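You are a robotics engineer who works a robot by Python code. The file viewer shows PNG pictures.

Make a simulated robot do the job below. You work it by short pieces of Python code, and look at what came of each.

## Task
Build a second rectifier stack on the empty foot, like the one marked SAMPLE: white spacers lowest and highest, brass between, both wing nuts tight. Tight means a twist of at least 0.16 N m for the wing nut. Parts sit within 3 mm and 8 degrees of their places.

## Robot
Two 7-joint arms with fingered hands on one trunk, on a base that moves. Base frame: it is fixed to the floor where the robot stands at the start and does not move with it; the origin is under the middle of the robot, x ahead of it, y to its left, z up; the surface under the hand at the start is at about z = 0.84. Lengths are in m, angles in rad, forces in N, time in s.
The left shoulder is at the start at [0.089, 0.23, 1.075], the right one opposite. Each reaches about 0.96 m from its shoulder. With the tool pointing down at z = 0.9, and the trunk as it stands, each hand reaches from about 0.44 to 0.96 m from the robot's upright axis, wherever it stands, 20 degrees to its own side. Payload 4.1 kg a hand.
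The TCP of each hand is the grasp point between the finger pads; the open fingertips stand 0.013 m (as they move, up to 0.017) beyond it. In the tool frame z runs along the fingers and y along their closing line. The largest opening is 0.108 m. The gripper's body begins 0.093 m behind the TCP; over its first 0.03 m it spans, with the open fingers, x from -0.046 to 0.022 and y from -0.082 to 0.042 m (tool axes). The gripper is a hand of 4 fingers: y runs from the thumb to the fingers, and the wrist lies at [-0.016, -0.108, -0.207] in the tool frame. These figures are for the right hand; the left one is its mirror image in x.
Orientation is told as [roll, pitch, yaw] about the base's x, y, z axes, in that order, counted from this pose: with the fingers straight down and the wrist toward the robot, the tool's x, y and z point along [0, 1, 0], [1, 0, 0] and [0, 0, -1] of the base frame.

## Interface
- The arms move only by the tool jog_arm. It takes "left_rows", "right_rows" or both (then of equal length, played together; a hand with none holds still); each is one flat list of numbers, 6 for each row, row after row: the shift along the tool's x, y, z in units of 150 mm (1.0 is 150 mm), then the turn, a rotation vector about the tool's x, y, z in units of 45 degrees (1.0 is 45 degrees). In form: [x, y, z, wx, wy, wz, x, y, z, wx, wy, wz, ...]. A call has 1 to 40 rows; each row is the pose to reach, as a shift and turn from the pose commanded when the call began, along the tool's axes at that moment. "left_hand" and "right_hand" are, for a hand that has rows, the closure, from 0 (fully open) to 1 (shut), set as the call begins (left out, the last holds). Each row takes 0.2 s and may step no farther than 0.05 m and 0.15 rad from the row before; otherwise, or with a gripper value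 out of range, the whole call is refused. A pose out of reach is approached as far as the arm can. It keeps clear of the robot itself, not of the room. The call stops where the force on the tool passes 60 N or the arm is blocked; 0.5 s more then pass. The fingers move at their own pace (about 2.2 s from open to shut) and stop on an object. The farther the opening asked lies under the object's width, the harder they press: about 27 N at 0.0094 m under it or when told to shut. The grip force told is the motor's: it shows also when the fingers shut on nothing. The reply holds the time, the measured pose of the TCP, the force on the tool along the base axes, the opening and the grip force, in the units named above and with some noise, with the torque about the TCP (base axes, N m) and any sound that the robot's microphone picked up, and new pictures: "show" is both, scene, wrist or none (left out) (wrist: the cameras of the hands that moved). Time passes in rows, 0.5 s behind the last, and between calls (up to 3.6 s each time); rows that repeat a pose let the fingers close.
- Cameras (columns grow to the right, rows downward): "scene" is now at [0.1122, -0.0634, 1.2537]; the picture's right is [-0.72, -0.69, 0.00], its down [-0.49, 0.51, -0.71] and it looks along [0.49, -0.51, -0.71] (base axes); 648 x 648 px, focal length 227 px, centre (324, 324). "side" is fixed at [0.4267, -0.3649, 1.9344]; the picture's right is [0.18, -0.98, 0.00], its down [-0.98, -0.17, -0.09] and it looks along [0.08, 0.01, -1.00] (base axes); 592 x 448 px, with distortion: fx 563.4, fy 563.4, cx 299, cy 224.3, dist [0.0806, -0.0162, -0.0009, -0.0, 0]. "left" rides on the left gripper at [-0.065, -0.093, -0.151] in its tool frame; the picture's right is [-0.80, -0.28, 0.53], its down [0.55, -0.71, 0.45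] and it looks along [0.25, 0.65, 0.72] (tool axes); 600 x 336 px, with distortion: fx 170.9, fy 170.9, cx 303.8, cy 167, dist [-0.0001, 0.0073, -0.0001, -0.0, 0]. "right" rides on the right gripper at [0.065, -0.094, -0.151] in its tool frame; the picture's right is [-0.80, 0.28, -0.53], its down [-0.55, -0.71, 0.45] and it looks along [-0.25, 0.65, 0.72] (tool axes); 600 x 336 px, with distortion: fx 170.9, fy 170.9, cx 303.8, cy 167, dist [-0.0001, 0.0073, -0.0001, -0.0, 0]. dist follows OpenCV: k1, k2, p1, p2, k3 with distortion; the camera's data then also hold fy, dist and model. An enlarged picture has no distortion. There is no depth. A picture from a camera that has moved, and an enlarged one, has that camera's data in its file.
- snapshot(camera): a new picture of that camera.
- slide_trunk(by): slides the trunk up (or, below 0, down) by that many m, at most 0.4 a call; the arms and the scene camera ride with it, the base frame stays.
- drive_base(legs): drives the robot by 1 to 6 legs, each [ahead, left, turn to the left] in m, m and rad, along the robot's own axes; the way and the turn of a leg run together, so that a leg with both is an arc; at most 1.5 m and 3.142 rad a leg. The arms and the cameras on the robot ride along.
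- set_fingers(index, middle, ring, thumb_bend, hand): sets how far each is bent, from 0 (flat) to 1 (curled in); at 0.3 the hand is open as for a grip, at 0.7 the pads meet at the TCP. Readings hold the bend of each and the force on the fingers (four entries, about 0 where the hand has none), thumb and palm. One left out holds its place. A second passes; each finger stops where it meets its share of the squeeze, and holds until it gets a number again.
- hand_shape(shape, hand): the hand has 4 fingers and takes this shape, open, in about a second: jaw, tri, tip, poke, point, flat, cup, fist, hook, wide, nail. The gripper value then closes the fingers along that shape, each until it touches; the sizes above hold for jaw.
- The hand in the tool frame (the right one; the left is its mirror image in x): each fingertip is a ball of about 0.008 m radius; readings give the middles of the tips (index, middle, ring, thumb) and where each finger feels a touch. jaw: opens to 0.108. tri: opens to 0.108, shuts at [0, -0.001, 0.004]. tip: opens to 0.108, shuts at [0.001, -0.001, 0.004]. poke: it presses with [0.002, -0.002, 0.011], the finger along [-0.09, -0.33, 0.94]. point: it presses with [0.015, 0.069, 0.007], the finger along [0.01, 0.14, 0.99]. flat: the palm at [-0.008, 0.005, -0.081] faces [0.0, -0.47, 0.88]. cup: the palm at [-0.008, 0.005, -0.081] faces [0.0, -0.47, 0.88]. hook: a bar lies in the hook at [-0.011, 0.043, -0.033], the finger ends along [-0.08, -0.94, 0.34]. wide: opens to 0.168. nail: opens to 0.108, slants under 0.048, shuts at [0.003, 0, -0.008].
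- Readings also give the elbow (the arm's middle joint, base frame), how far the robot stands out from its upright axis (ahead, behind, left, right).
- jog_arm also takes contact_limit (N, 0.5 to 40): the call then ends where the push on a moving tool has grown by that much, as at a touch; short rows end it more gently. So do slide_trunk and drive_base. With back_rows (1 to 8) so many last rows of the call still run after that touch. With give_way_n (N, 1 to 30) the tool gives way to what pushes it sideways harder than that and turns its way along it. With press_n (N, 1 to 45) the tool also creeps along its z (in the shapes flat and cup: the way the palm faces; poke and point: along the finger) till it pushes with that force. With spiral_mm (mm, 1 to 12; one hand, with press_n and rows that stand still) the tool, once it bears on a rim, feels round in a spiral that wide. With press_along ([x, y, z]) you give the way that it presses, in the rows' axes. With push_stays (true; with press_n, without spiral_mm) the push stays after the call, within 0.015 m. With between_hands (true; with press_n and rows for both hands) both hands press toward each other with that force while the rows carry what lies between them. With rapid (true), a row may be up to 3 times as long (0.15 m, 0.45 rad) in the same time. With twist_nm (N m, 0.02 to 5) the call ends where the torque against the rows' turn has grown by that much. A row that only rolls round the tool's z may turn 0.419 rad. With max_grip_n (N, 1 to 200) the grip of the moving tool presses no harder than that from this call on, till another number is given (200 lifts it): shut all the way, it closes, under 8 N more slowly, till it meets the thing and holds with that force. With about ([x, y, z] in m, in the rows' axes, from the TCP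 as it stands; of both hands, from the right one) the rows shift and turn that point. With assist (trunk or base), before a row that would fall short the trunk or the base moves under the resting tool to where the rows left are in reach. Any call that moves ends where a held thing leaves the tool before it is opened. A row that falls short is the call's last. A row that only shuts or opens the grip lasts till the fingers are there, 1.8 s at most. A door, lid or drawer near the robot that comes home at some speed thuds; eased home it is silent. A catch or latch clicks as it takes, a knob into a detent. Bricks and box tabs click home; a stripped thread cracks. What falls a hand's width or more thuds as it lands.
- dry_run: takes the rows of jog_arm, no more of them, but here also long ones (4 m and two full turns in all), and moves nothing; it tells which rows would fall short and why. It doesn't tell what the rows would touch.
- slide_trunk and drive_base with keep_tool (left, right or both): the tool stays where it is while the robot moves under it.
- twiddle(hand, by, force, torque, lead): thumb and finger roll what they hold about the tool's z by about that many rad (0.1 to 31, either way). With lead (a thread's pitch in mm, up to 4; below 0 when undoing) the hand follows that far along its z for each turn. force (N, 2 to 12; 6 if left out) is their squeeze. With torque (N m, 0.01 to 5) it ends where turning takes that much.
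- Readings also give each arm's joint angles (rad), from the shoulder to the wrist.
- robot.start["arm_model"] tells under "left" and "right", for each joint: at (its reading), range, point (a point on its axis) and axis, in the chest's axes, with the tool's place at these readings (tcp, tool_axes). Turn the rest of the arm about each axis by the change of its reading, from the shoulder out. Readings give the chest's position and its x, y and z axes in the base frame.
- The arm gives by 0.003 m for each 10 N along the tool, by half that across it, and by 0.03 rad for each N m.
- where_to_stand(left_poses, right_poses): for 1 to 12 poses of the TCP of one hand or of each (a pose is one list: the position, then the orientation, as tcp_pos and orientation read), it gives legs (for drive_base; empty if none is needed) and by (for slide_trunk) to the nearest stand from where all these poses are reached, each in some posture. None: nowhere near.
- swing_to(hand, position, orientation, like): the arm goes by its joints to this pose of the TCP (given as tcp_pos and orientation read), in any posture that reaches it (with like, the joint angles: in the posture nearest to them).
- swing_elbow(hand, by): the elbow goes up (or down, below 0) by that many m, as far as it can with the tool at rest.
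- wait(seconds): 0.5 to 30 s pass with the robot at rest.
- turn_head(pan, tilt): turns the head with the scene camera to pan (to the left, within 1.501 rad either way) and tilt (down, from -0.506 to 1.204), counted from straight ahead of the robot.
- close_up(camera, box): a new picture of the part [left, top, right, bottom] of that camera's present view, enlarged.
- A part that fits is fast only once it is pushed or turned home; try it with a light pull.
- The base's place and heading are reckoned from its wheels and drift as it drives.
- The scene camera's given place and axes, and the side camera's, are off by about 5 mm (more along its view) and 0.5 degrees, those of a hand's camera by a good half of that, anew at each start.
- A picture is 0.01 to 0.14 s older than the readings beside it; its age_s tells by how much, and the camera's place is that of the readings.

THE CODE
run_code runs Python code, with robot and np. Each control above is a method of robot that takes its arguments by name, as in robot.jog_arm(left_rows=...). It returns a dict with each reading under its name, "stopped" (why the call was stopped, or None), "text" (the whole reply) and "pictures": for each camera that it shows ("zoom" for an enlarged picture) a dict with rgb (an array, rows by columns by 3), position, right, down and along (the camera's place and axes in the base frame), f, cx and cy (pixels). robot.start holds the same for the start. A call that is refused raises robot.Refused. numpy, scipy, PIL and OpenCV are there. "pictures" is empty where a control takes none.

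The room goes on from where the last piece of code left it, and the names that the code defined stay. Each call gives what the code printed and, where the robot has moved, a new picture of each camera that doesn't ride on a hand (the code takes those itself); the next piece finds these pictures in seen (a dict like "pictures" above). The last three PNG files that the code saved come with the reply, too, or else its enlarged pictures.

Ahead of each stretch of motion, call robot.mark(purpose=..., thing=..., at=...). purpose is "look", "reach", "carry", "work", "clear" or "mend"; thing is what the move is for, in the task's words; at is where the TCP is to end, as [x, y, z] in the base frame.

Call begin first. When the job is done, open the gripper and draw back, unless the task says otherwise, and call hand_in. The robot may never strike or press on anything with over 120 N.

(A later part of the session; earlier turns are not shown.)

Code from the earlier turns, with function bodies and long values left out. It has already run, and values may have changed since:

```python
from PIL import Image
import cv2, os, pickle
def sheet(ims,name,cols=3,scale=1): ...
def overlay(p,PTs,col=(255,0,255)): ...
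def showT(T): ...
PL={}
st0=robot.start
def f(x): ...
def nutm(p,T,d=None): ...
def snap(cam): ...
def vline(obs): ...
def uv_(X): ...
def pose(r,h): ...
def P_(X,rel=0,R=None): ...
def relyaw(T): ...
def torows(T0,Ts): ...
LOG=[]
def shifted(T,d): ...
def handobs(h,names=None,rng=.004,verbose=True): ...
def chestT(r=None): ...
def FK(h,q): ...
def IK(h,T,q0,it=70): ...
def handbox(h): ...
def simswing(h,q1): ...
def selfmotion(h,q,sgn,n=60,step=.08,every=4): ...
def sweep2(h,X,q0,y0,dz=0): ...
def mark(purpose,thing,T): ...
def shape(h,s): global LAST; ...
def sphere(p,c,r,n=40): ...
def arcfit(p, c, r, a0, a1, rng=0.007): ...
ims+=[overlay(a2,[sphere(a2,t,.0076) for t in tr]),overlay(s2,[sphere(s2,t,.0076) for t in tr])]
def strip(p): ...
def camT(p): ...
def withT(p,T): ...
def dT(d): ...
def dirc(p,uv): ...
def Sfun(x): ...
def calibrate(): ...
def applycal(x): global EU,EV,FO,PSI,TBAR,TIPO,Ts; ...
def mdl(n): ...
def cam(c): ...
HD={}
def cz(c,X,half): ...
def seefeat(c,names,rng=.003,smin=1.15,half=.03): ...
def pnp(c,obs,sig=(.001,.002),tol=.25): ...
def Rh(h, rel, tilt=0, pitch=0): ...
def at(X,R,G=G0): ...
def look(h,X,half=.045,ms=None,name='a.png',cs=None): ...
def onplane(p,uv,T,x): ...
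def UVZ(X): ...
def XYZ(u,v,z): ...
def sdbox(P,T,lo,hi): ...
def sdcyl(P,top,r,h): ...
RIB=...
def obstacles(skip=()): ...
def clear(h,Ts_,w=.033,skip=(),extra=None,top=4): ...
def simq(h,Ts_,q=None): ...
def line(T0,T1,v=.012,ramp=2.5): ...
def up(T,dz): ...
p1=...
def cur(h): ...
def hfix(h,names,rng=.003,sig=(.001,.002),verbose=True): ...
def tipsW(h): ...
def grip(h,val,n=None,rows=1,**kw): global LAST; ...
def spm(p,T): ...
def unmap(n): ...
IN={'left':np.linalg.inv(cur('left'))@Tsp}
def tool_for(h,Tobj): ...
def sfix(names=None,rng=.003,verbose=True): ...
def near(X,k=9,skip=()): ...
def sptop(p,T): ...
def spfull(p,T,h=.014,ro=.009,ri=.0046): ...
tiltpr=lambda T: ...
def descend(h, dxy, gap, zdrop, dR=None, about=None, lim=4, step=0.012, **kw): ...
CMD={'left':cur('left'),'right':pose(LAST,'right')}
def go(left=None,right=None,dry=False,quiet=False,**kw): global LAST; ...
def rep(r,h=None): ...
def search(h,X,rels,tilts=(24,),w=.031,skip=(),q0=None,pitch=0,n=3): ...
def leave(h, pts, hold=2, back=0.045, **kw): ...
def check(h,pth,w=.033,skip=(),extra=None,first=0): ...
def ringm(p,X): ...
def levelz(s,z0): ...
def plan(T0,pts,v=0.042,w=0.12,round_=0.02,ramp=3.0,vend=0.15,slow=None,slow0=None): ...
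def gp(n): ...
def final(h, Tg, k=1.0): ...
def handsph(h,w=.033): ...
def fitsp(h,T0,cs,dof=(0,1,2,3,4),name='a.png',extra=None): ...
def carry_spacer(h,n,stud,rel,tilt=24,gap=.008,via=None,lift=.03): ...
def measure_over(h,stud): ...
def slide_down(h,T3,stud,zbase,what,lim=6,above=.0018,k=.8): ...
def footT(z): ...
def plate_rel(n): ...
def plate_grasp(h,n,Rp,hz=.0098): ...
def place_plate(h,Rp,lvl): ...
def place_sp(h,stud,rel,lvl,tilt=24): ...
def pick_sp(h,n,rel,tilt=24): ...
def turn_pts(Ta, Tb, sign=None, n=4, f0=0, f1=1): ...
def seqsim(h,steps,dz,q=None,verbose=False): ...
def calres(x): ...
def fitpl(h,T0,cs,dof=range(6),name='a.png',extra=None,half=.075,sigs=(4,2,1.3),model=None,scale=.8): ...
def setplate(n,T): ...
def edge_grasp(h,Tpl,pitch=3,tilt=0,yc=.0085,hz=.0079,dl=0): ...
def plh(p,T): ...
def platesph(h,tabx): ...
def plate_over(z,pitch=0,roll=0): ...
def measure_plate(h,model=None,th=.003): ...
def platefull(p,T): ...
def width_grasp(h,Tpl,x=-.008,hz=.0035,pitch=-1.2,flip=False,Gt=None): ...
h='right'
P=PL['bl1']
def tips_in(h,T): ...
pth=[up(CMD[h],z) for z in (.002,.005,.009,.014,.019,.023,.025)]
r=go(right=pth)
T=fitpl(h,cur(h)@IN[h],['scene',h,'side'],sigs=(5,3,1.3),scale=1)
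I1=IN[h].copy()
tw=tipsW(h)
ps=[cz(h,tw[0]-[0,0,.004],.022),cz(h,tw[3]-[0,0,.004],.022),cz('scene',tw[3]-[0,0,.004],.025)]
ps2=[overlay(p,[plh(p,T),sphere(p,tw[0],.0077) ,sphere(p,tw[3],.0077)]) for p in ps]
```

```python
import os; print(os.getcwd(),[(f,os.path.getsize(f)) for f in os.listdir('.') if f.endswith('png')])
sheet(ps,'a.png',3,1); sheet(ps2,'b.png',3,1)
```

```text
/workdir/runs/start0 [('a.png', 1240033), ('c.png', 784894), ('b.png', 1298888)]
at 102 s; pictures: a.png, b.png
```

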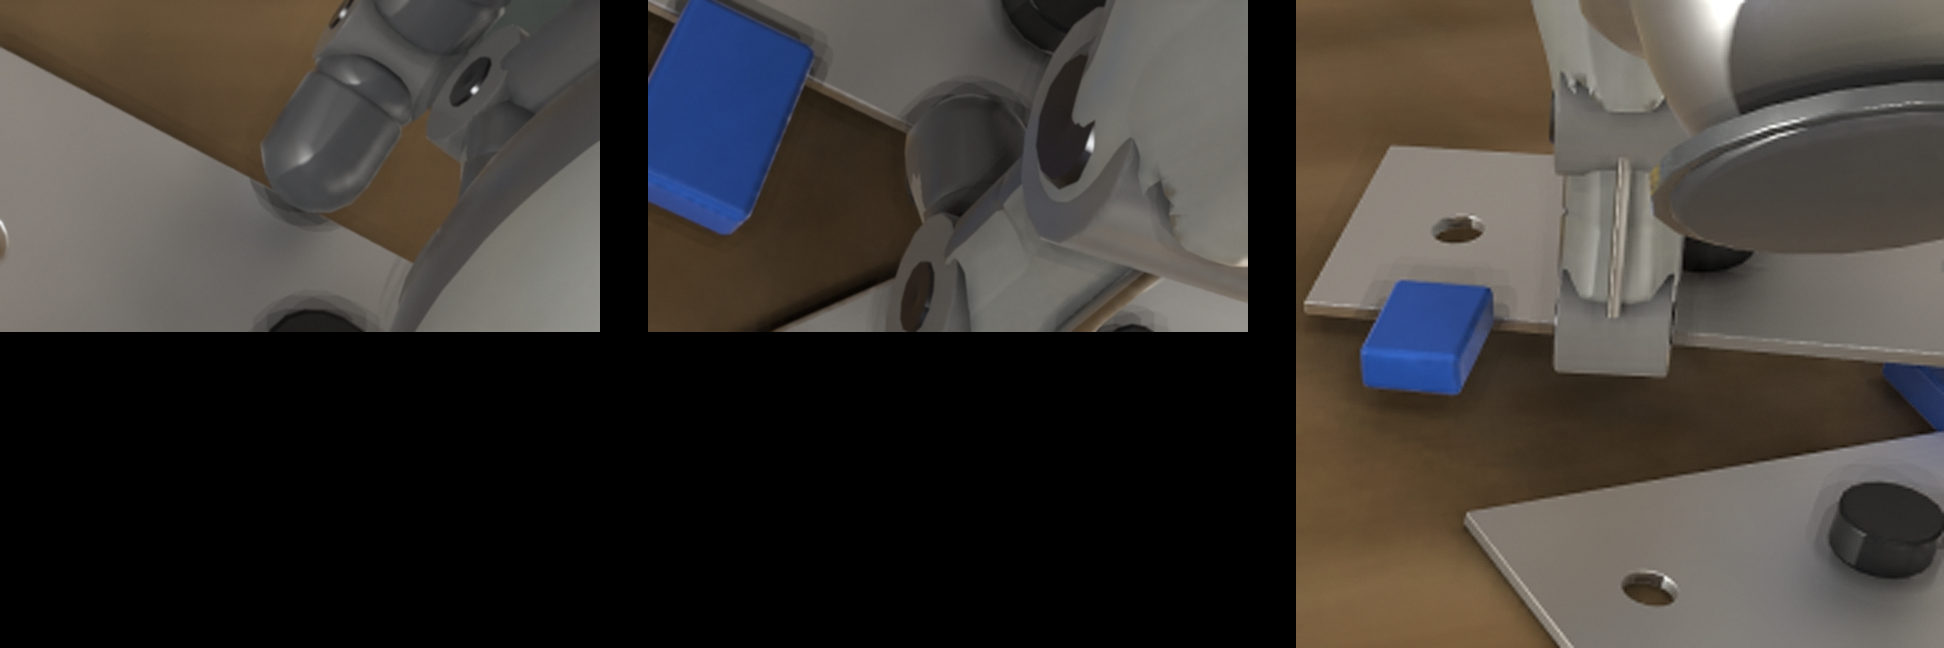

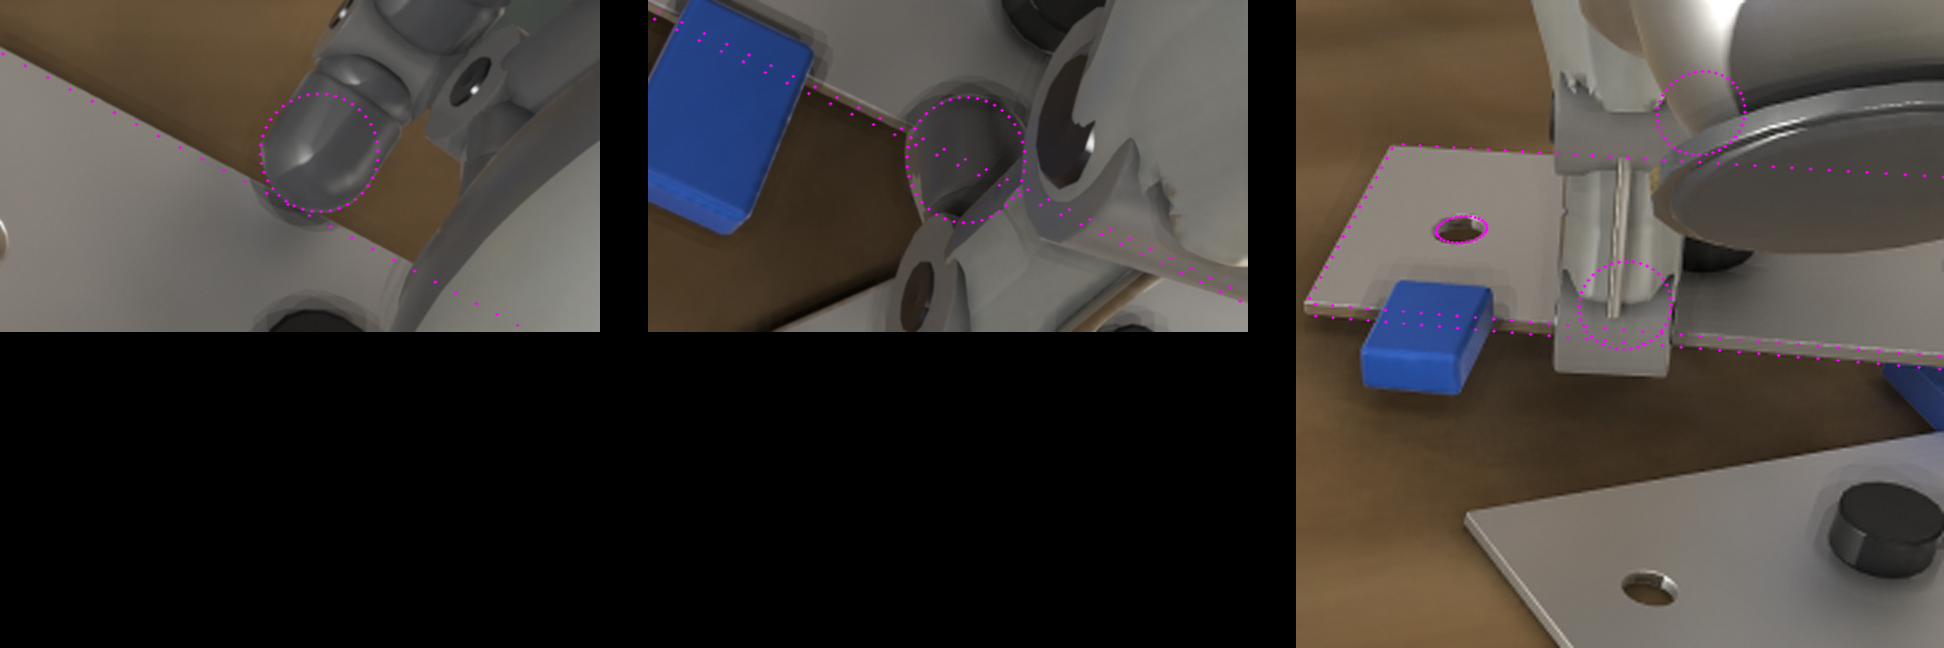

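```python
A=[]
for i in range(12):
    s=robot.snapshot(camera='right')
    if 'right_touch' not in s: print(s.keys()); break
    A.append(np.r_[s['right_touch'][0],s['right_touch'][3],s['right_fingertips'][0],s['right_fingertips'][3],np.array(s['right_finger forces'])[[0,4]]/1e3])
if A:
    A=np.array(A)*1e3; print(s['time']); print(np.round(A.mean(0),2)); print(np.round(A.std(0),2))
for l in LOG:
    if l.get('right_shape')=='nail' and any(t is not None for t in l.get('right_touch',[None])):
        t=l['right_touch']; f=np.array(l['right_fingertips'])
        print(l['time'],'w',l['right_width'],'g',l['right_finger_force'],'F',l['right_force'][2],[np.round((np.array(t[i])-f[i])*1e3,1).tolist() if t[i] else None for i in(0,3)],np.round(f[[0,3],1:]*1e3,1).tolist(),l['right_finger forces'][0],l['right_finger forces'][4])
```

```text
dict_keys(['stopped', 'text', 'taken', 'pictures'])
75.7 w 0.0296 g 0.1 F 1.4 [[4.1, -2.9, 8.6], None] [[22.0, -8.1], [-22.5, -8.5]] 0.7 0.0
77.9 w 0.0139 g 10.8 F 3.2 [[-0.5, -5.1, 0.9], [1.0, 5.4, 1.6]] [[13.6, -8.1], [-14.5, -8.6]] 8.0 8.7
79.4 w 0.0086 g 4.6 F -1.0 [[-0.8, -2.0, 7.5], [-0.4, 4.0, 7.9]] [[12.3, -6.8], [-12.5, -8.4]] 3.0 2.9
80.8 w 0.0072 g 4.9 F -0.7 [[0.6, -2.7, 8.0], [1.2, 4.2, 7.5]] [[12.3, -6.8], [-12.6, -7.9]] 3.6 3.7
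89.0 w 0.0305 g 12.3 F 6.0 [[-3.7, -3.5, 7.8], [-0.1, 7.4, 2.8]] [[23.2, -8.8], [-23.7, -9.3]] 12.7 10.3
90.3 w 0.0289 g 12.0 F -0.4 [[-4.5, -3.6, 7.3], [-0.2, 7.0, 2.5]] [[23.4, -7.1], [-23.7, -9.3]] 10.2 9.9
99.4 w 0.0539 g 0.0 F 4.3 [[-0.2, -6.6, 4.4], [3.8, 0.4, 11.1]] [[35.4, -5.1], [-34.5, -6.1]] 0.3 3.8
100.5 w 0.0511 g 7.6 F 4.1 [[-3.3, -1.9, 6.5], [-0.7, 4.9, 3.3]] [[30.9, -6.0], [-31.7, -7.1]] 5.5 5.0
102.3 w 0.0503 g 5.4 F -0.3 [[-4.4, -3.0, 8.1], [-2.5, 3.8, 6.7]] [[30.6, -7.2], [-31.7, -7.1]] 3.1 5.4
at 102 s; pictures: none, as the robot has not moved
```

```python
def zs(): return [cz(h,T[:3,3]+T[:3,0]*-.04,.045),cz('scene',T[:3,3],.075)]
p0=zs()
r=robot.wait(seconds=4); LAST=r; LOG.append({k:v for k,v in r.items() if k!='pictures'})
print(r['time'],r['stopped'],r['right_touch'],r['right_finger forces'],r['right_fingertips'][0],r['right_fingertips'][3],r['right_width'],r['right_finger_force'],r['right_force'])
p1=zs()
import cv2
ims=[]
for a,b in zip(p0,p1):
    A=cv2.cvtColor(a['rgb'],cv2.COLOR_RGB2GRAY);B=cv2.cvtColor(b['rgb'],cv2.COLOR_RGB2GRAY); ims.append(np.dstack([A,B,B]))
sheet(ims,'a.png',2,1)
```

```text
Traceback (most recent call last):
  File "code98", line 4, in <module>
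    print(r['time'],r['stopped'],r['right_touch'],r['right_finger forces'],r['right_fingertips'][0],r['right_fingertips'][3],r['right_width'],r['right_finger_force'],r['right_force'])
                                 ~^^^^^^^^^^^^^^^
KeyError: 'right_touch'
at 106 s; pictures: scene, side, 864_zoom.png, 865_zoom.png
```

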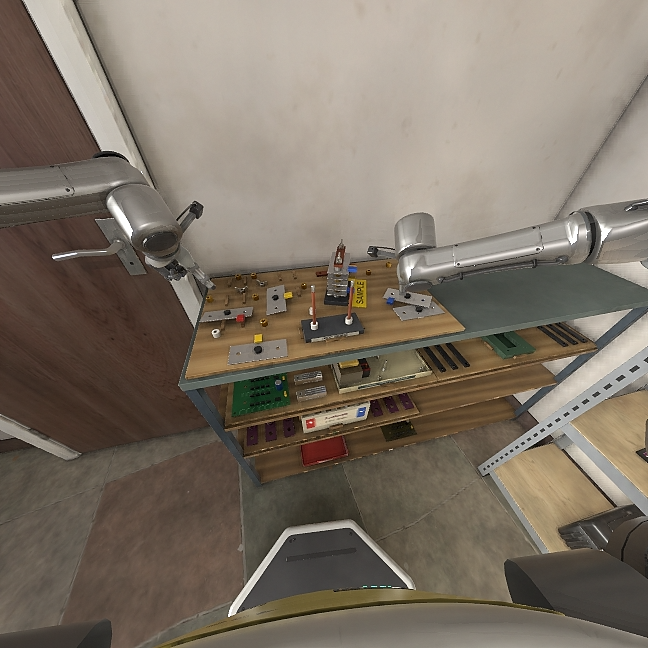

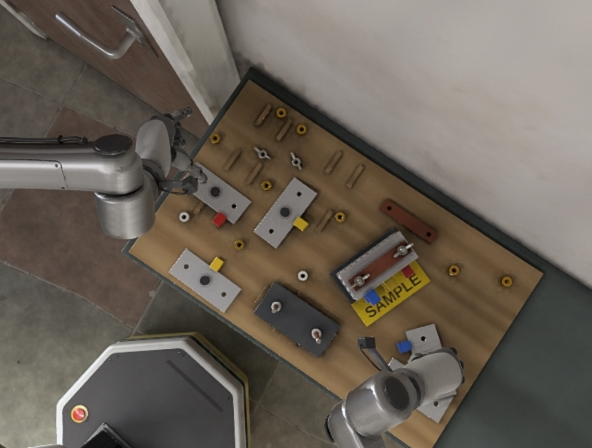

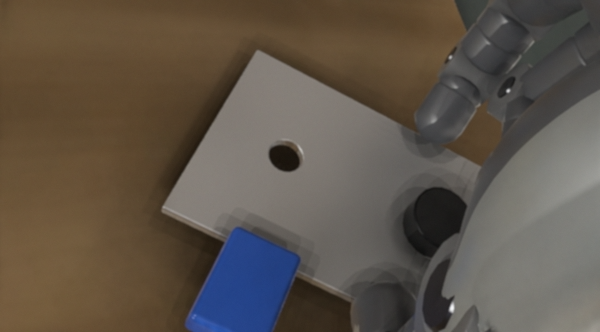

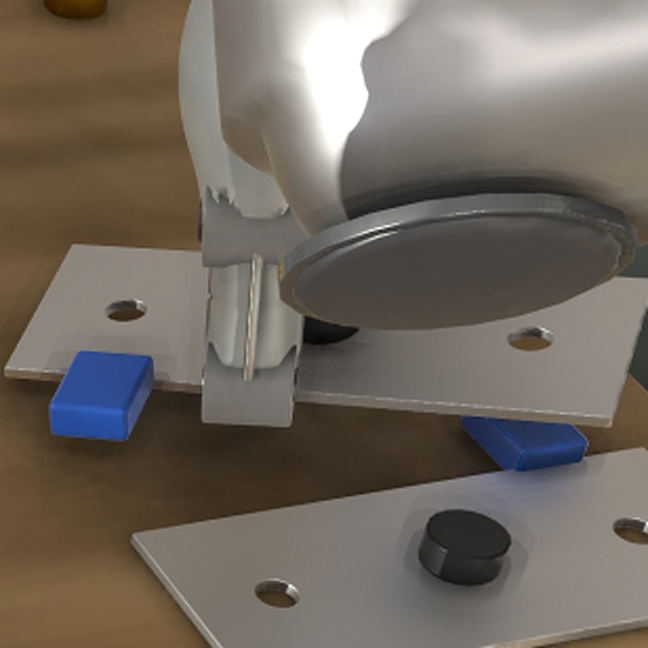

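```python
print(r['time'],r['stopped'],{k:v for k,v in r.items() if k not in st0}); print(r['right_fingertips'],r['right_width'],r['right_finger_force'])
HD.clear(); sfix(verbose=False); hfix(h,['dbl2','hbl2b','b7','b8'],.003)
T=fitpl(h,PL['bl1'],['scene',h,'side'],sigs=(8,5,3,1.3),scale=1)
T2=fitpl(h,PL['bl2'],['scene','side'],dof=(0,1,5),sigs=(3,1.3),scale=1,name='b.png')
```

```text
106.3 None {'left_mean force': [-0.01, 0.12, 0.03], 'right_mean force': [0.03, -0.08, -0.31], 'stops so far': 1}
[[0.0047, 0.0035, -0.008], [-0.0091, -0.004, -0.0543], [-0.0268, -0.0076, -0.0616], [0.0024, -0.0057, -0.0089]] 0.0 13.9
right true-read mm [ 0.2  0.2 -0.3] rot mrad [ 1.2  1.9 -0.1] ['hbl2b', 'b7', 'b8']
plate [   0.2964   -0.6336    0.8587    3.0722   -3.8661 -153.9167] 1.51 vs guess [ 0.1 -3.9  1.9]
plate [ 0.2401 -0.6149  0.8525  0.      0.     67.8581] 1.31 vs guess [ 0.1 -0.1  0. ]
at 106 s; pictures: a.png, b.png
```

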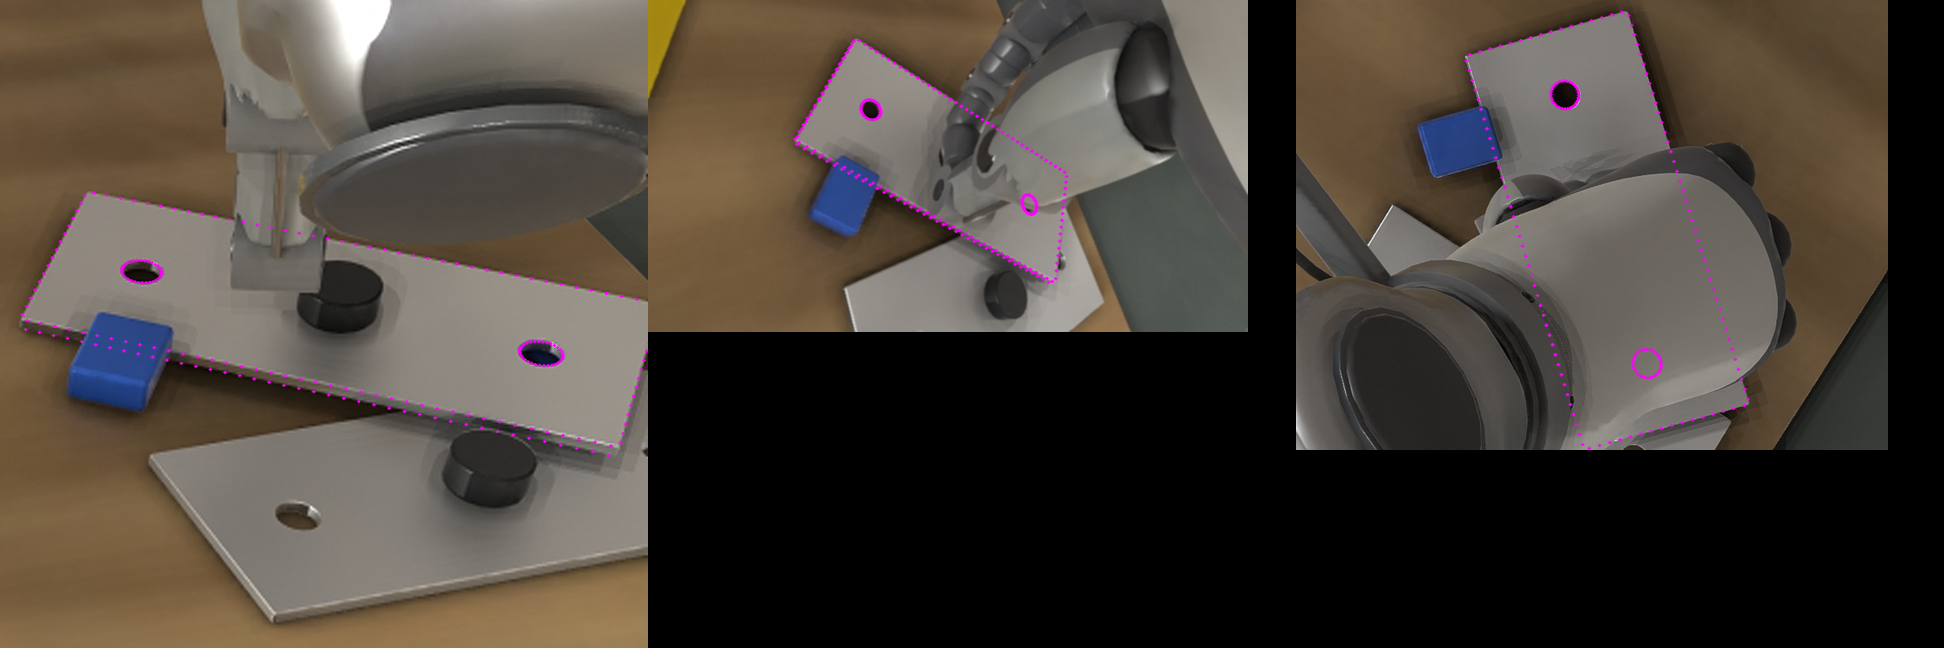

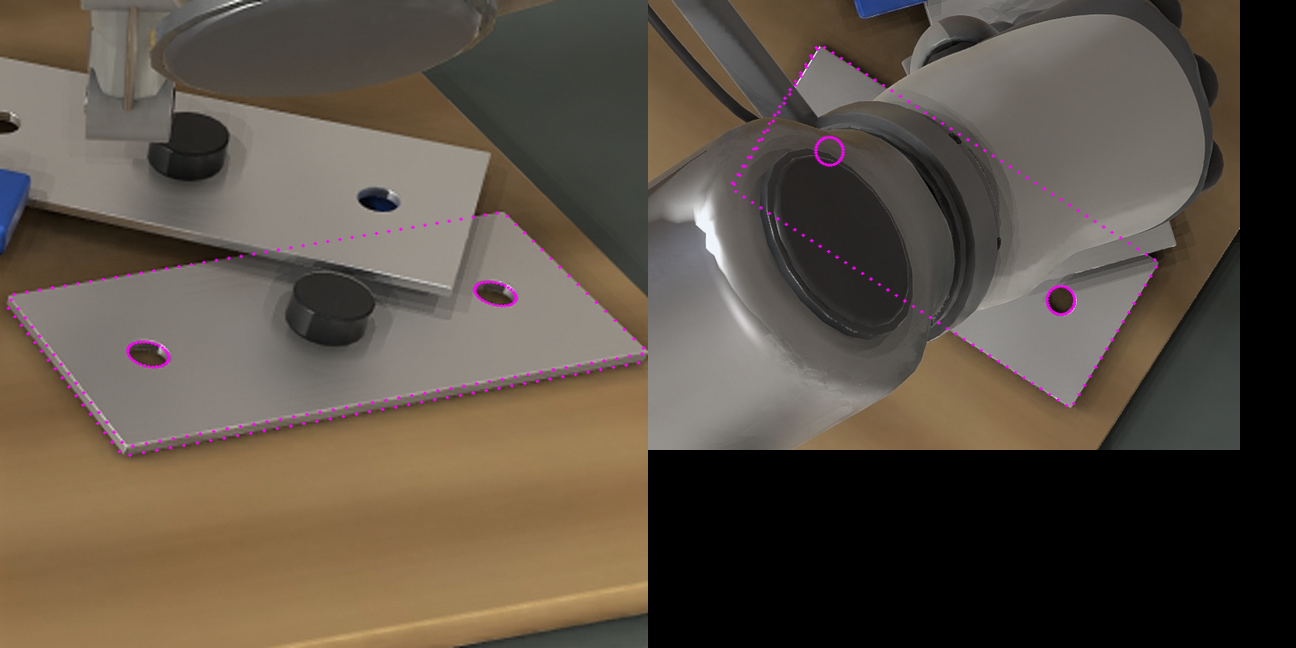

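```python
setplate('bl1',T)
for l in LOG:
  for hh in('left','right'):
    t=l.get(hh+'_touch')
    if t and any(x is not None for x in t):
        f=np.array(l[hh+'_fingertips'])
        print(l['time'],hh[0],l[hh+'_shape'],'w',l[hh+'_width'],'g',l[hh+'_finger_force'],'F',l[hh+'_force'],[np.round((np.array(t[i])-f[i])*1e3,1).tolist() if t[i] else None for i in(0,3)],np.round(f[[0,3]]*1e3,1).tolist(),l[hh+'_finger forces'][0],l[hh+'_finger forces'][4])
print(RIB)
print({k:showT(v) for k,v in PL.items()})
print([k for k in robot.start.keys()])
```

```text
25.4 l nail w 0.014 g 8.1 F [0.6, -0.2, 0.3] [[1.6, -4.3, -0.9], [0.1, 6.5, -1.9]] [[-2.5, 12.5, -8.0], [-0.8, -15.2, -8.3]] 6.0 5.9
29.3 l nail w 0.0123 g 8.7 F [-0.3, -0.1, 1.2] [[0.1, -3.3, -1.2], [0.7, 7.6, -1.5]] [[-1.8, 13.1, -6.6], [-0.8, -15.2, -8.3]] 6.3 6.4
31.5 l nail w 0.0123 g 7.9 F [-1.8, -0.3, 1.3] [[1.0, -4.9, -1.6], [1.1, 6.5, -1.5]] [[-1.8, 13.1, -6.6], [-0.8, -15.2, -8.3]] 6.4 7.3
36.3 l nail w 0.0135 g 3.3 F [1.4, -1.4, 0.4] [[1.7, -4.8, -1.5], [0.6, 6.4, -1.9]] [[-2.7, 14.1, -6.3], [-0.8, -15.2, -8.3]] 3.3 2.3
51.8 r tip w 0.0321 g 0.1 F [0.6, -0.3, 0.8] [None, [-5.5, -2.7, 9.2]] [[0.4, 24.8, 5.2], [-2.0, -25.2, 3.1]] 0.0 1.3
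53.5 r tip w 0.0069 g 8.3 F [-0.9, 1.4, 2.7] [[0.5, -5.2, 0.0], [-2.2, 3.9, 2.3]] [[0.5, 11.1, 5.2], [0.0, -17.1, 3.8]] 8.1 10.8
57.4 r tip w 0.0088 g 3.7 F [0.8, 0.6, -0.4] [[1.0, -5.3, 0.3], [0.5, 6.9, -0.1]] [[0.5, 11.1, 5.2], [0.0, -17.1, 3.8]] 4.6 4.5
63.3 r tip w 0.0088 g 3.3 F [0.5, 0.6, 0.4] [[0.3, -6.0, -0.7], [-0.2, 6.7, -0.4]] [[0.5, 11.1, 5.2], [0.0, -17.1, 3.8]] 4.8 4.8
75.7 r nail w 0.0296 g 0.1 F [0.4, -0.5, 1.4] [[4.1, -2.9, 8.6], None] [[0.6, 22.0, -8.1], [-0.1, -22.5, -8.5]] 0.7 0.0
77.9 r nail w 0.0139 g 10.8 F [-1.2, 0.1, 3.2] [[-0.5, -5.1, 0.9], [1.0, 5.4, 1.6]] [[2.7, 13.6, -8.1], [1.1, -14.5, -8.6]] 8.0 8.7
79.4 r nail w 0.0086 g 4.6 F [-0.5, -0.6, -1.0] [[-0.8, -2.0, 7.5], [-0.4, 4.0, 7.9]] [[2.5, 12.3, -6.8], [1.0, -12.5, -8.4]] 3.0 2.9
80.8 r nail w 0.0072 g 4.9 F [-0.9, 0.8, -0.7] [[0.6, -2.7, 8.0], [1.2, 4.2, 7.5]] [[2.5, 12.3, -6.8], [1.0, -12.6, -7.9]] 3.6 3.7
89.0 r nail w 0.0305 g 12.3 F [-2.1, -0.8, 6.0] [[-3.7, -3.5, 7.8], [-0.1, 7.4, 2.8]] [[1.1, 23.2, -8.8], [0.4, -23.7, -9.3]] 12.7 10.3
90.3 r nail w 0.0289 g 12.0 F [-0.3, 0.0, -0.4] [[-4.5, -3.6, 7.3], [-0.2, 7.0, 2.5]] [[1.3, 23.4, -7.1], [0.4, -23.7, -9.3]] 10.2 9.9
99.4 r nail w 0.0539 g 0.0 F [0.2, 0.3, 4.3] [[-0.2, -6.6, 4.4], [3.8, 0.4, 11.1]] [[-0.1, 35.4, -5.1], [-1.8, -34.5, -6.1]] 0.3 3.8
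100.5 r nail w 0.0511 g 7.6 F [0.3, 0.7, 4.1] [[-3.3, -1.9, 6.5], [-0.7, 4.9, 3.3]] [[0.2, 30.9, -6.0], [-1.5, -31.7, -7.1]] 5.5 5.0
102.3 r nail w 0.0503 g 5.4 F [0.2, 0.9, -0.3] [[-4.4, -3.0, 8.1], [-2.5, 3.8, 6.7]] [[0.0, 30.6, -7.2], [-1.5, -31.7, -7.1]] 3.1 5.4
[array([ 0.7051, -0.2384,  0.8579]), array([ 0.6873, -0.2833,  0.8579]), array([ 0.609 , -0.1953,  0.8579]), array([ 0.5918, -0.242 ,  0.8579]), array([ 0.6389, -0.3891,  0.8579]), array([ 0.6193, -0.434 ,  0.8579]), array([ 0.5223, -0.3906,  0.8579]), array([ 0.5126, -0.1571,  0.8579]), array([ 0.4952, -0.2017,  0.8579])]
{'red': array([   0.5381,   -0.1741,    0.8592,  -11.3952,   -0.3996, -115.8527]), 'y1': array([  0.5245,  -0.3142,   0.8578,  -8.4175,  -0.5215, -26.4071]), 'y2': array([ 0.3687, -0.1866,  0.8527,  0.    ,  0.    , 64.2959]), 'bl1': array([   0.2964,   -0.6336,    0.8587,    3.0722,   -3.8661, -153.9167]), 'bl2': array([ 0.2401, -0.6148,  0.8525,  0.    ,  0.    , 67.8813])}
['stopped', 'text', 'time', 'left_tcp_pos', 'left_orientation', 'left_force', 'left_torque', 'left_width', 'left_finger_force', 'left_shape', 'left_bend', 'left_finger forces', 'left_fingertips', 'left_joint angles', 'left_elbow', 'right_tcp_pos', 'right_orientation', 'right_force', 'right_torque', 'right_width', 'right_finger_force', 'right_shape', 'right_bend', 'right_finger forces', 'right_fingertips', 'right_joint angles', 'right_elbow', 'trunk travel left (down, up)', 'robot x, y, heading', 'stands out', 'chest position', 'chest axes', 'head pan, tilt', 'pictures', 'arm_model']
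at 106 s; pictures: none, as the robot has not moved
```

```python
sfix(verbose=False)
Tr=fitpl('left',PL['red'],['scene','side'],sigs=(4,2,1.3),scale=1,name='a.png')
Ty=fitpl('left',PL['y1'],['scene','side'],sigs=(4,2,1.3),scale=1,name='b.png')
s0=robot.start['pictures']['side']['rgb']; s1=robot.snapshot(camera='side')['pictures']['side']['rgb']
A=cv2.cvtColor(s0,cv2.COLOR_RGB2GRAY)[130:270,170:360];B=cv2.cvtColor(s1,cv2.COLOR_RGB2GRAY)[130:270,170:360]
im=cv2.resize(np.dstack([A,B,B]),None,fx=6,fy=6,interpolation=cv2.INTER_CUBIC); Image.fromarray(im).save('c.png')
for nm,(x0,y0,x1,y1) in dict(y1=(255,178,318,248),red=(222,196,252,226),sample=(335,230,430,325)).items():
    a=cv2.cvtColor(s0,cv2.COLOR_RGB2GRAY)[y0:y1,x0:x1].astype(np.float32); b=cv2.cvtColor(s1,cv2.COLOR_RGB2GRAY)[y0:y1,x0:x1].astype(np.float32)
    w=np.eye(2,3,dtype=np.float32); cc,w=cv2.findTransformECC(a,b,w,cv2.MOTION_TRANSLATION); print(nm,cc,w[:,2]*1.92,'mm')
```

```text
plate [   0.5382   -0.1741    0.8591  -11.404    -0.4918 -115.9158] 1.75 vs guess [ 0.1  0.1 -0.1]
plate [  0.5245  -0.3141   0.8576  -8.8131  -0.593  -26.4067] 2.15 vs guess [ 0.   0.1 -0.2]
y1 0.9983521996113254 [-0.0142 -0.0956] mm
red 0.998128178044408 [ 0.039  -0.1419] mm
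sample 0.48980224847470655 [0.9764 0.8186] mm
at 106 s; pictures: a.png, b.png, c.png
```

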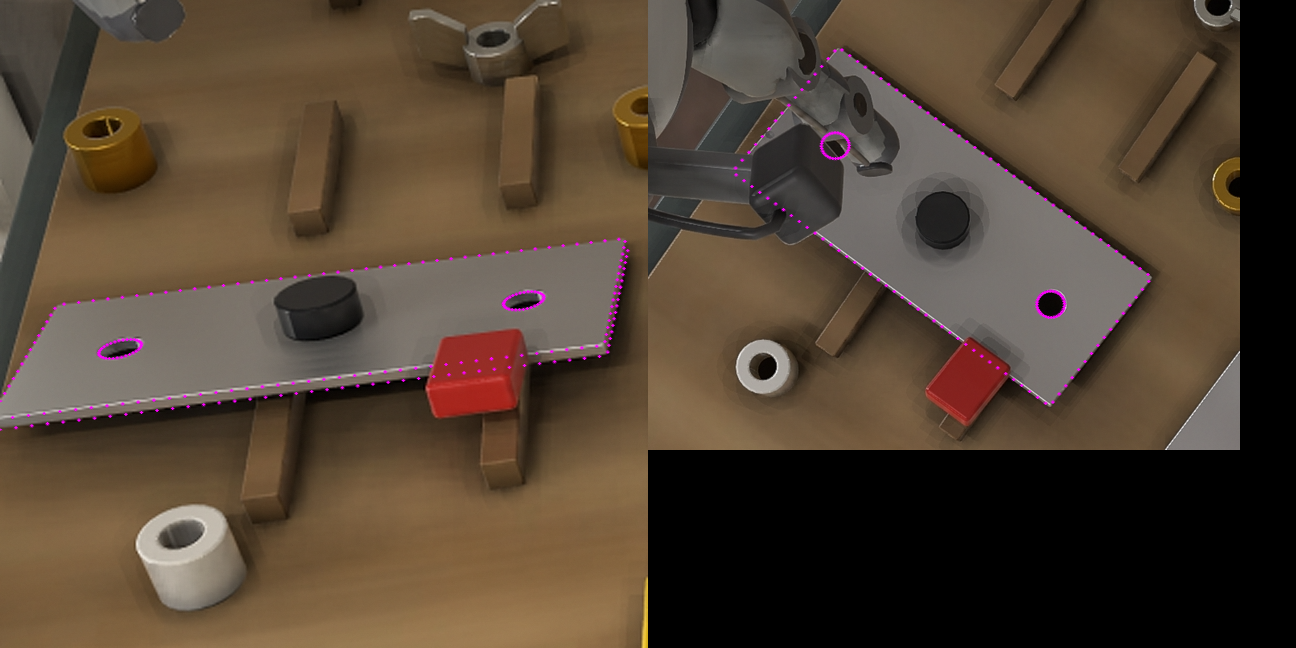

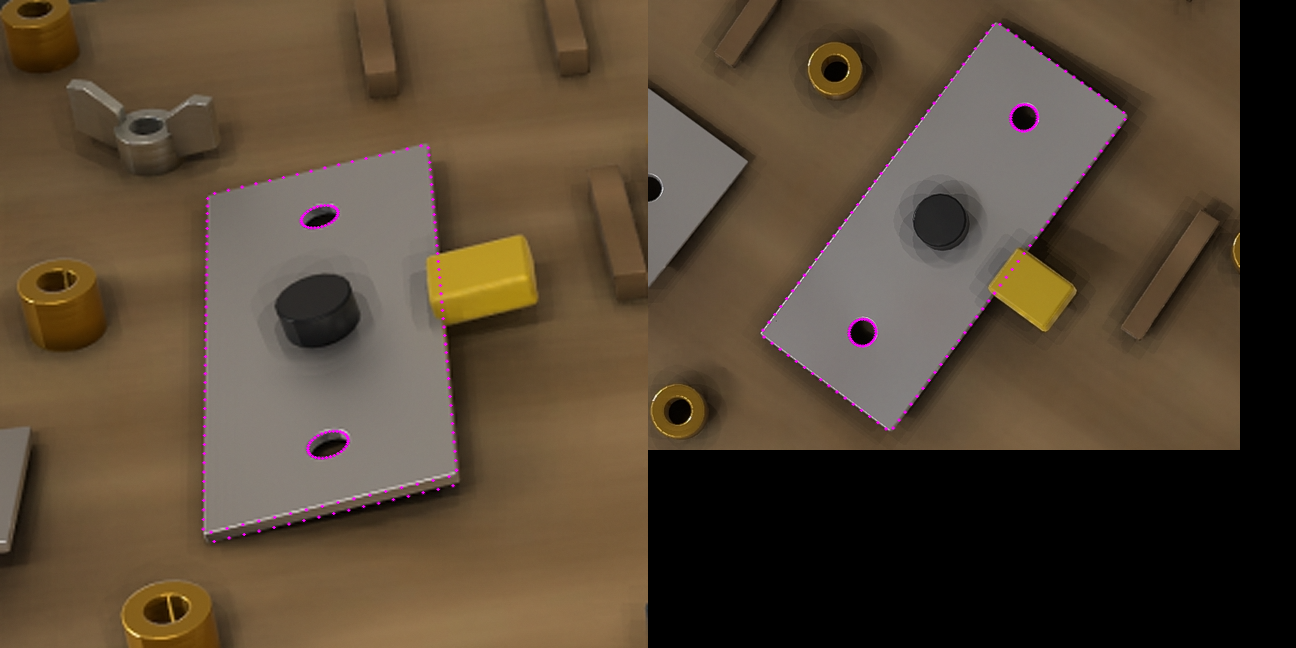

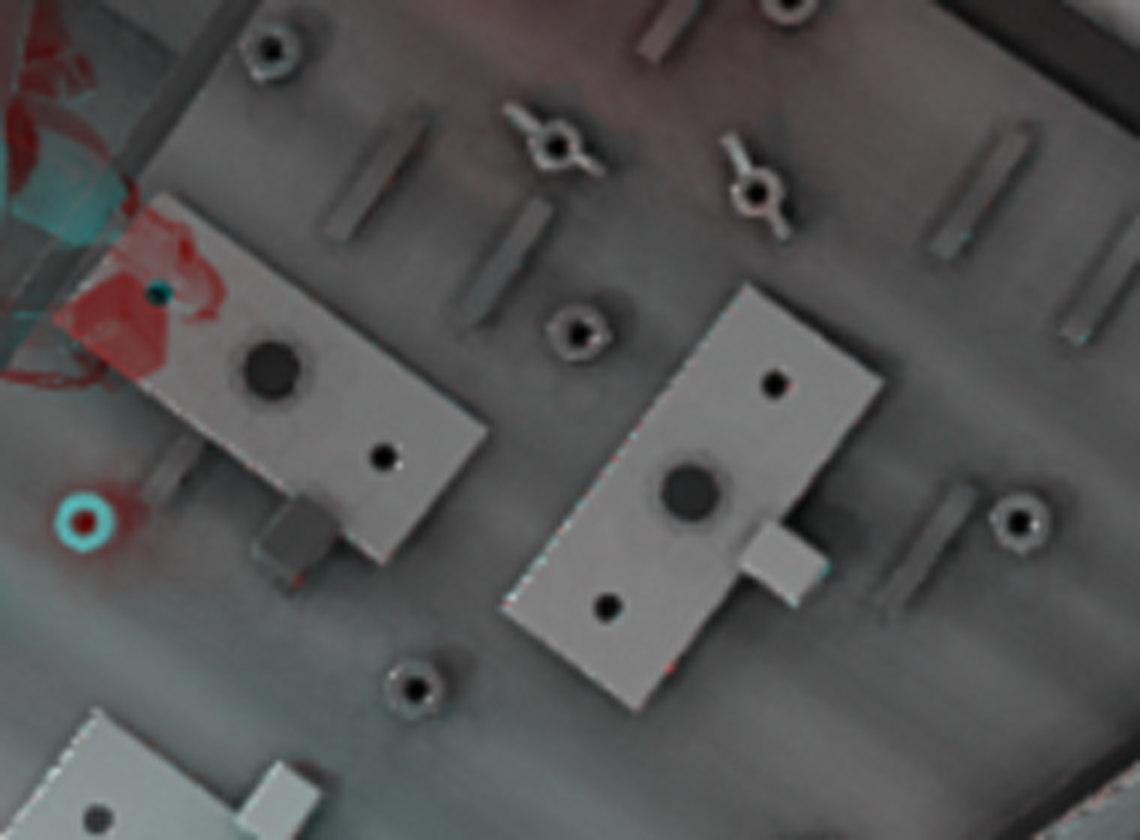

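```python
h='right'; P=PL['bl1']; F=footT(0)
def button_grasp(h,Tpl,rel=0,G=np.array([0,-.001,.004]),hz=.0075,pitch=0,tilt=0):
    F=footT(0); Tp=at(F[:3,3]+[0,0,hz],Rh(h,rel,tilt,pitch),G); return Tpl@np.linalg.inv(F)@Tp
Tg=button_grasp(h,P); Th=shifted(Tg,P[:3,2]*.03); print(showT(CMD[h]),showT(Th))
mark('mend','blue plate',Th); r=go(right=plan(CMD[h],[Th],v=.008),right_hand=.6)
r=shape(h,'tri'); print(LAST['right_fingertips'],LAST['right_bend'])
```

```text
[  0.307   -0.6251   0.879  175.7711   3.7889  25.5173] [  0.2984  -0.6313   0.9001 176.9278   3.8661  26.0833]
t 108.0 right [0.2976, -0.6308, 0.9008] [ -3.9  -3.1 -63.7] F [-0.4, -0.2, 0.3] M [-0.04, -0.01, -0.02] w 0.0422 g 0.1 q [ 1.7   1.2  -1.74  2.04  1.05 -1.41  1.84]
   read-cmd mm [-0.8  0.5  0.7] mrad [-1.  0. -0.]
right tri [0.32, 0.36, 0.95, 0.31] [[0.0088, 0.0583, 0.0049], [-0.0091, 0.0539, 0.0029], [-0.028, -0.0067, -0.06], [-0.0071, -0.0587, 0.0023]] 0.1004
[[0.0088, 0.0583, 0.0049], [-0.0091, 0.0539, 0.0029], [-0.028, -0.0067, -0.06], [-0.0071, -0.0587, 0.0023]] [0.32, 0.36, 0.95, 0.31]
at 109 s; pictures: scene, side
```

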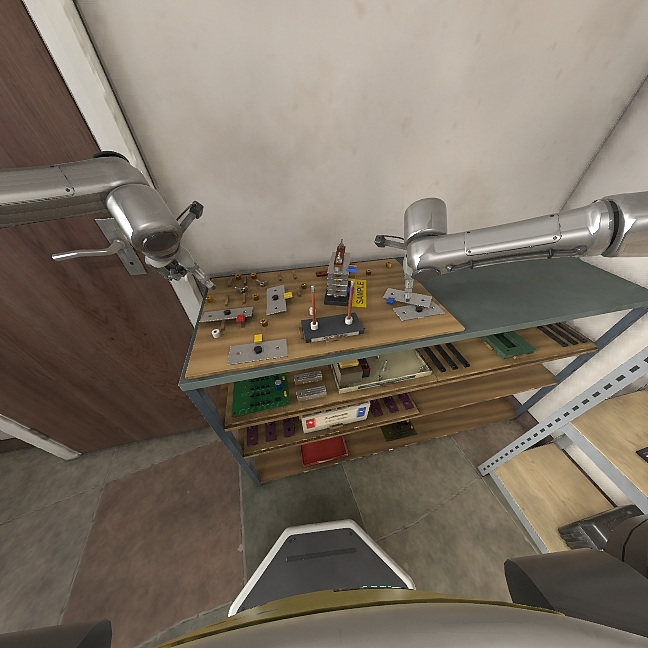

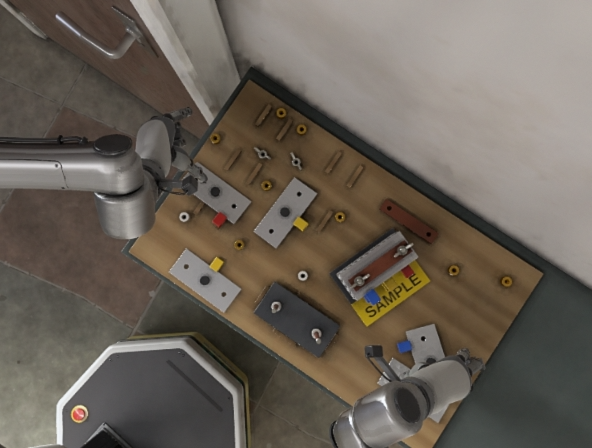

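```python
Th=shifted(Tg,P[:3,2]*.014); pth=line(CMD[h],Th,.003); print(len(pth))
mark('reach','blue plate',Tg); r=go(right=pth,right_hand=.76)
hfix(h,near(P[:3,3],12),.003)
def tips3(h,T): 
    W=tipsW(h)[[0,1,3]]; return (W-T[:3,3])@T[:3,:3]
print(LAST['right_fingertips']); print(np.round(tips3(h,P)*1e3,1))
tw=tipsW(h); look(h,P[:3,3]+[0,0,.01],.04,ms=lambda p:[sphere(p,tw[i],.0077) for i in(0,1,3)]+[platefull(p,P)])
```

```text
8
t 112.3 right [0.2954, -0.6307, 0.884] [ -4.1  -2.9 -63.8] F [-0.1, 0.1, 0.1] M [-0.02, -0.01, 0.01] w 0.0238 g 0.0 q [ 1.69  1.2  -1.77  2.04  1.02 -1.38  1.86]
   read-cmd mm [-2.4  1.8 -0.2] mrad [ 1.  4. -2.]
right true-read mm [ 0.7 -1.2  0.5] rot mrad [ 2.6 -0.1 -0.5] ['dbl1', 'hbl1a', 'hbl2b', 'b7']
[[0.009, 0.0202, 0.0051], [-0.0106, 0.0195, 0.0038], [-0.028, -0.0067, -0.06], [-0.0003, -0.0229, 0.0036]]
[[ -7.7  19.9  20.6]
 [ 11.9  19.2  22. ]
 [  1.6 -23.2  22.2]]
at 112 s; pictures: scene, side, a.png
```

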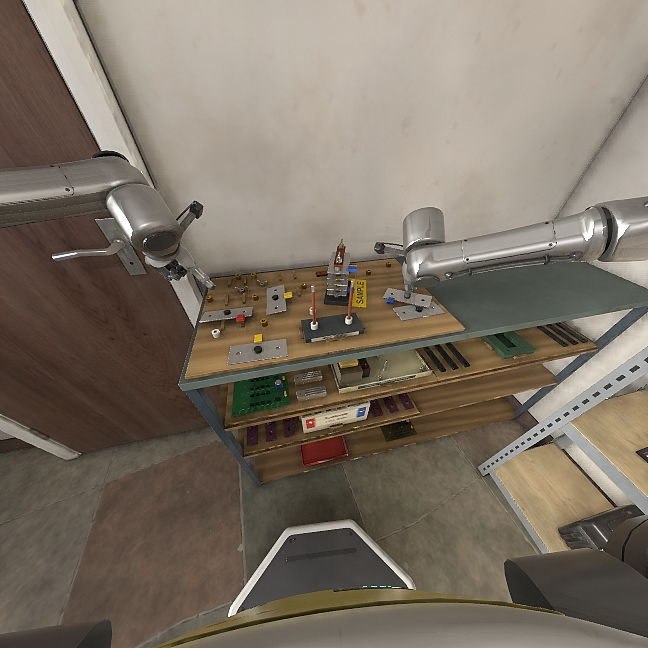

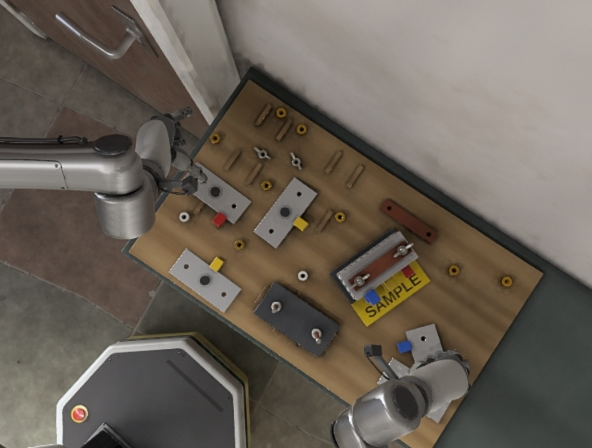

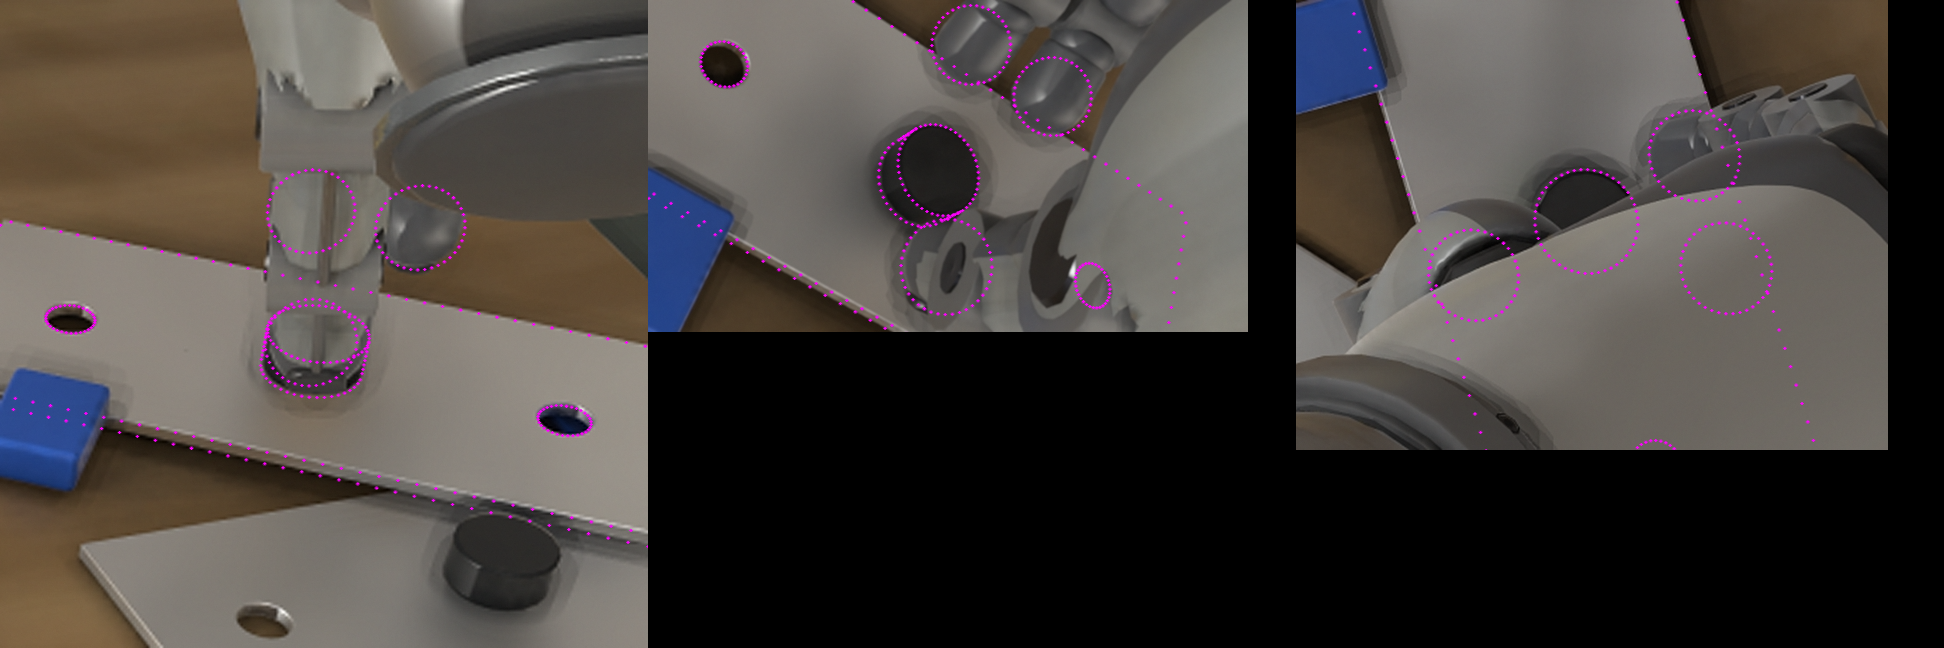

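```python
Tn=shifted(CMD[h],P[:3,:3]@[-.0016,.0002,-.0145])
pth=plan(CMD[h],[shifted(Tn,P[:3,2]*.008),Tn],v=.004,round_=.004); print(len(pth))
r=go(right=pth,contact_limit=3.5)
hfix(h,near(P[:3,3],12),.003)
def touch(h):
    t=LAST.get(h+'_touch',[None]*4); f=np.array(LAST[h+'_fingertips']); print('touch-centre',[np.round((np.array(t[i])-f[i])*1e3,1).tolist() if t[i] else None for i in range(4)],LAST[h+'_finger forces'],np.round(f*1e3,1).tolist())
touch(h)
T=fitpl(h,P,['scene',h,'side'],sigs=(3,1.3),scale=1,model=platefull); print(np.round(tips3(h,T)*1e3,1))
```

```text
7
t 113.9 right [0.2973, -0.6323, 0.8717] [ -3.9  -3.  -63.6] F [-0.1, -0.1, 1.9] M [0.0, -0.01, -0.01] w 0.0239 g 0.0 q [ 1.67  1.19 -1.78  2.04  1.   -1.37  1.88]
   read-cmd mm [-1.5  0.8  2.1] mrad [0. 1. 2.]
right true-read mm [-0.4 -0.8 -0.2] rot mrad [ 1.2 -1.2  2.5] ['dbl1', 'hbl1a', 'dbl2', 'hbl2b', 'b7', 'b8']
touch-centre [[3.1, 0.6, 8.0], None, None, [3.5, -3.9, 9.6]] [1.0, 0.1, 0.0, 0.0, 1.6, 0.0] [[9.0, 20.2, 5.1], [-10.6, 19.5, 3.8], [-28.0, -6.7, -60.0], [-0.9, -20.6, 3.1]]
plate [   0.2966   -0.6336    0.8587    3.1351   -3.7385 -153.6853] 1.26 vs guess [0.1 0.  0. ]
[[ -8.7  20.6   7.7]
 [ 10.9  19.9   9. ]
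 [  1.1 -20.2   9.7]]
at 114 s; pictures: scene, side, a.png
```

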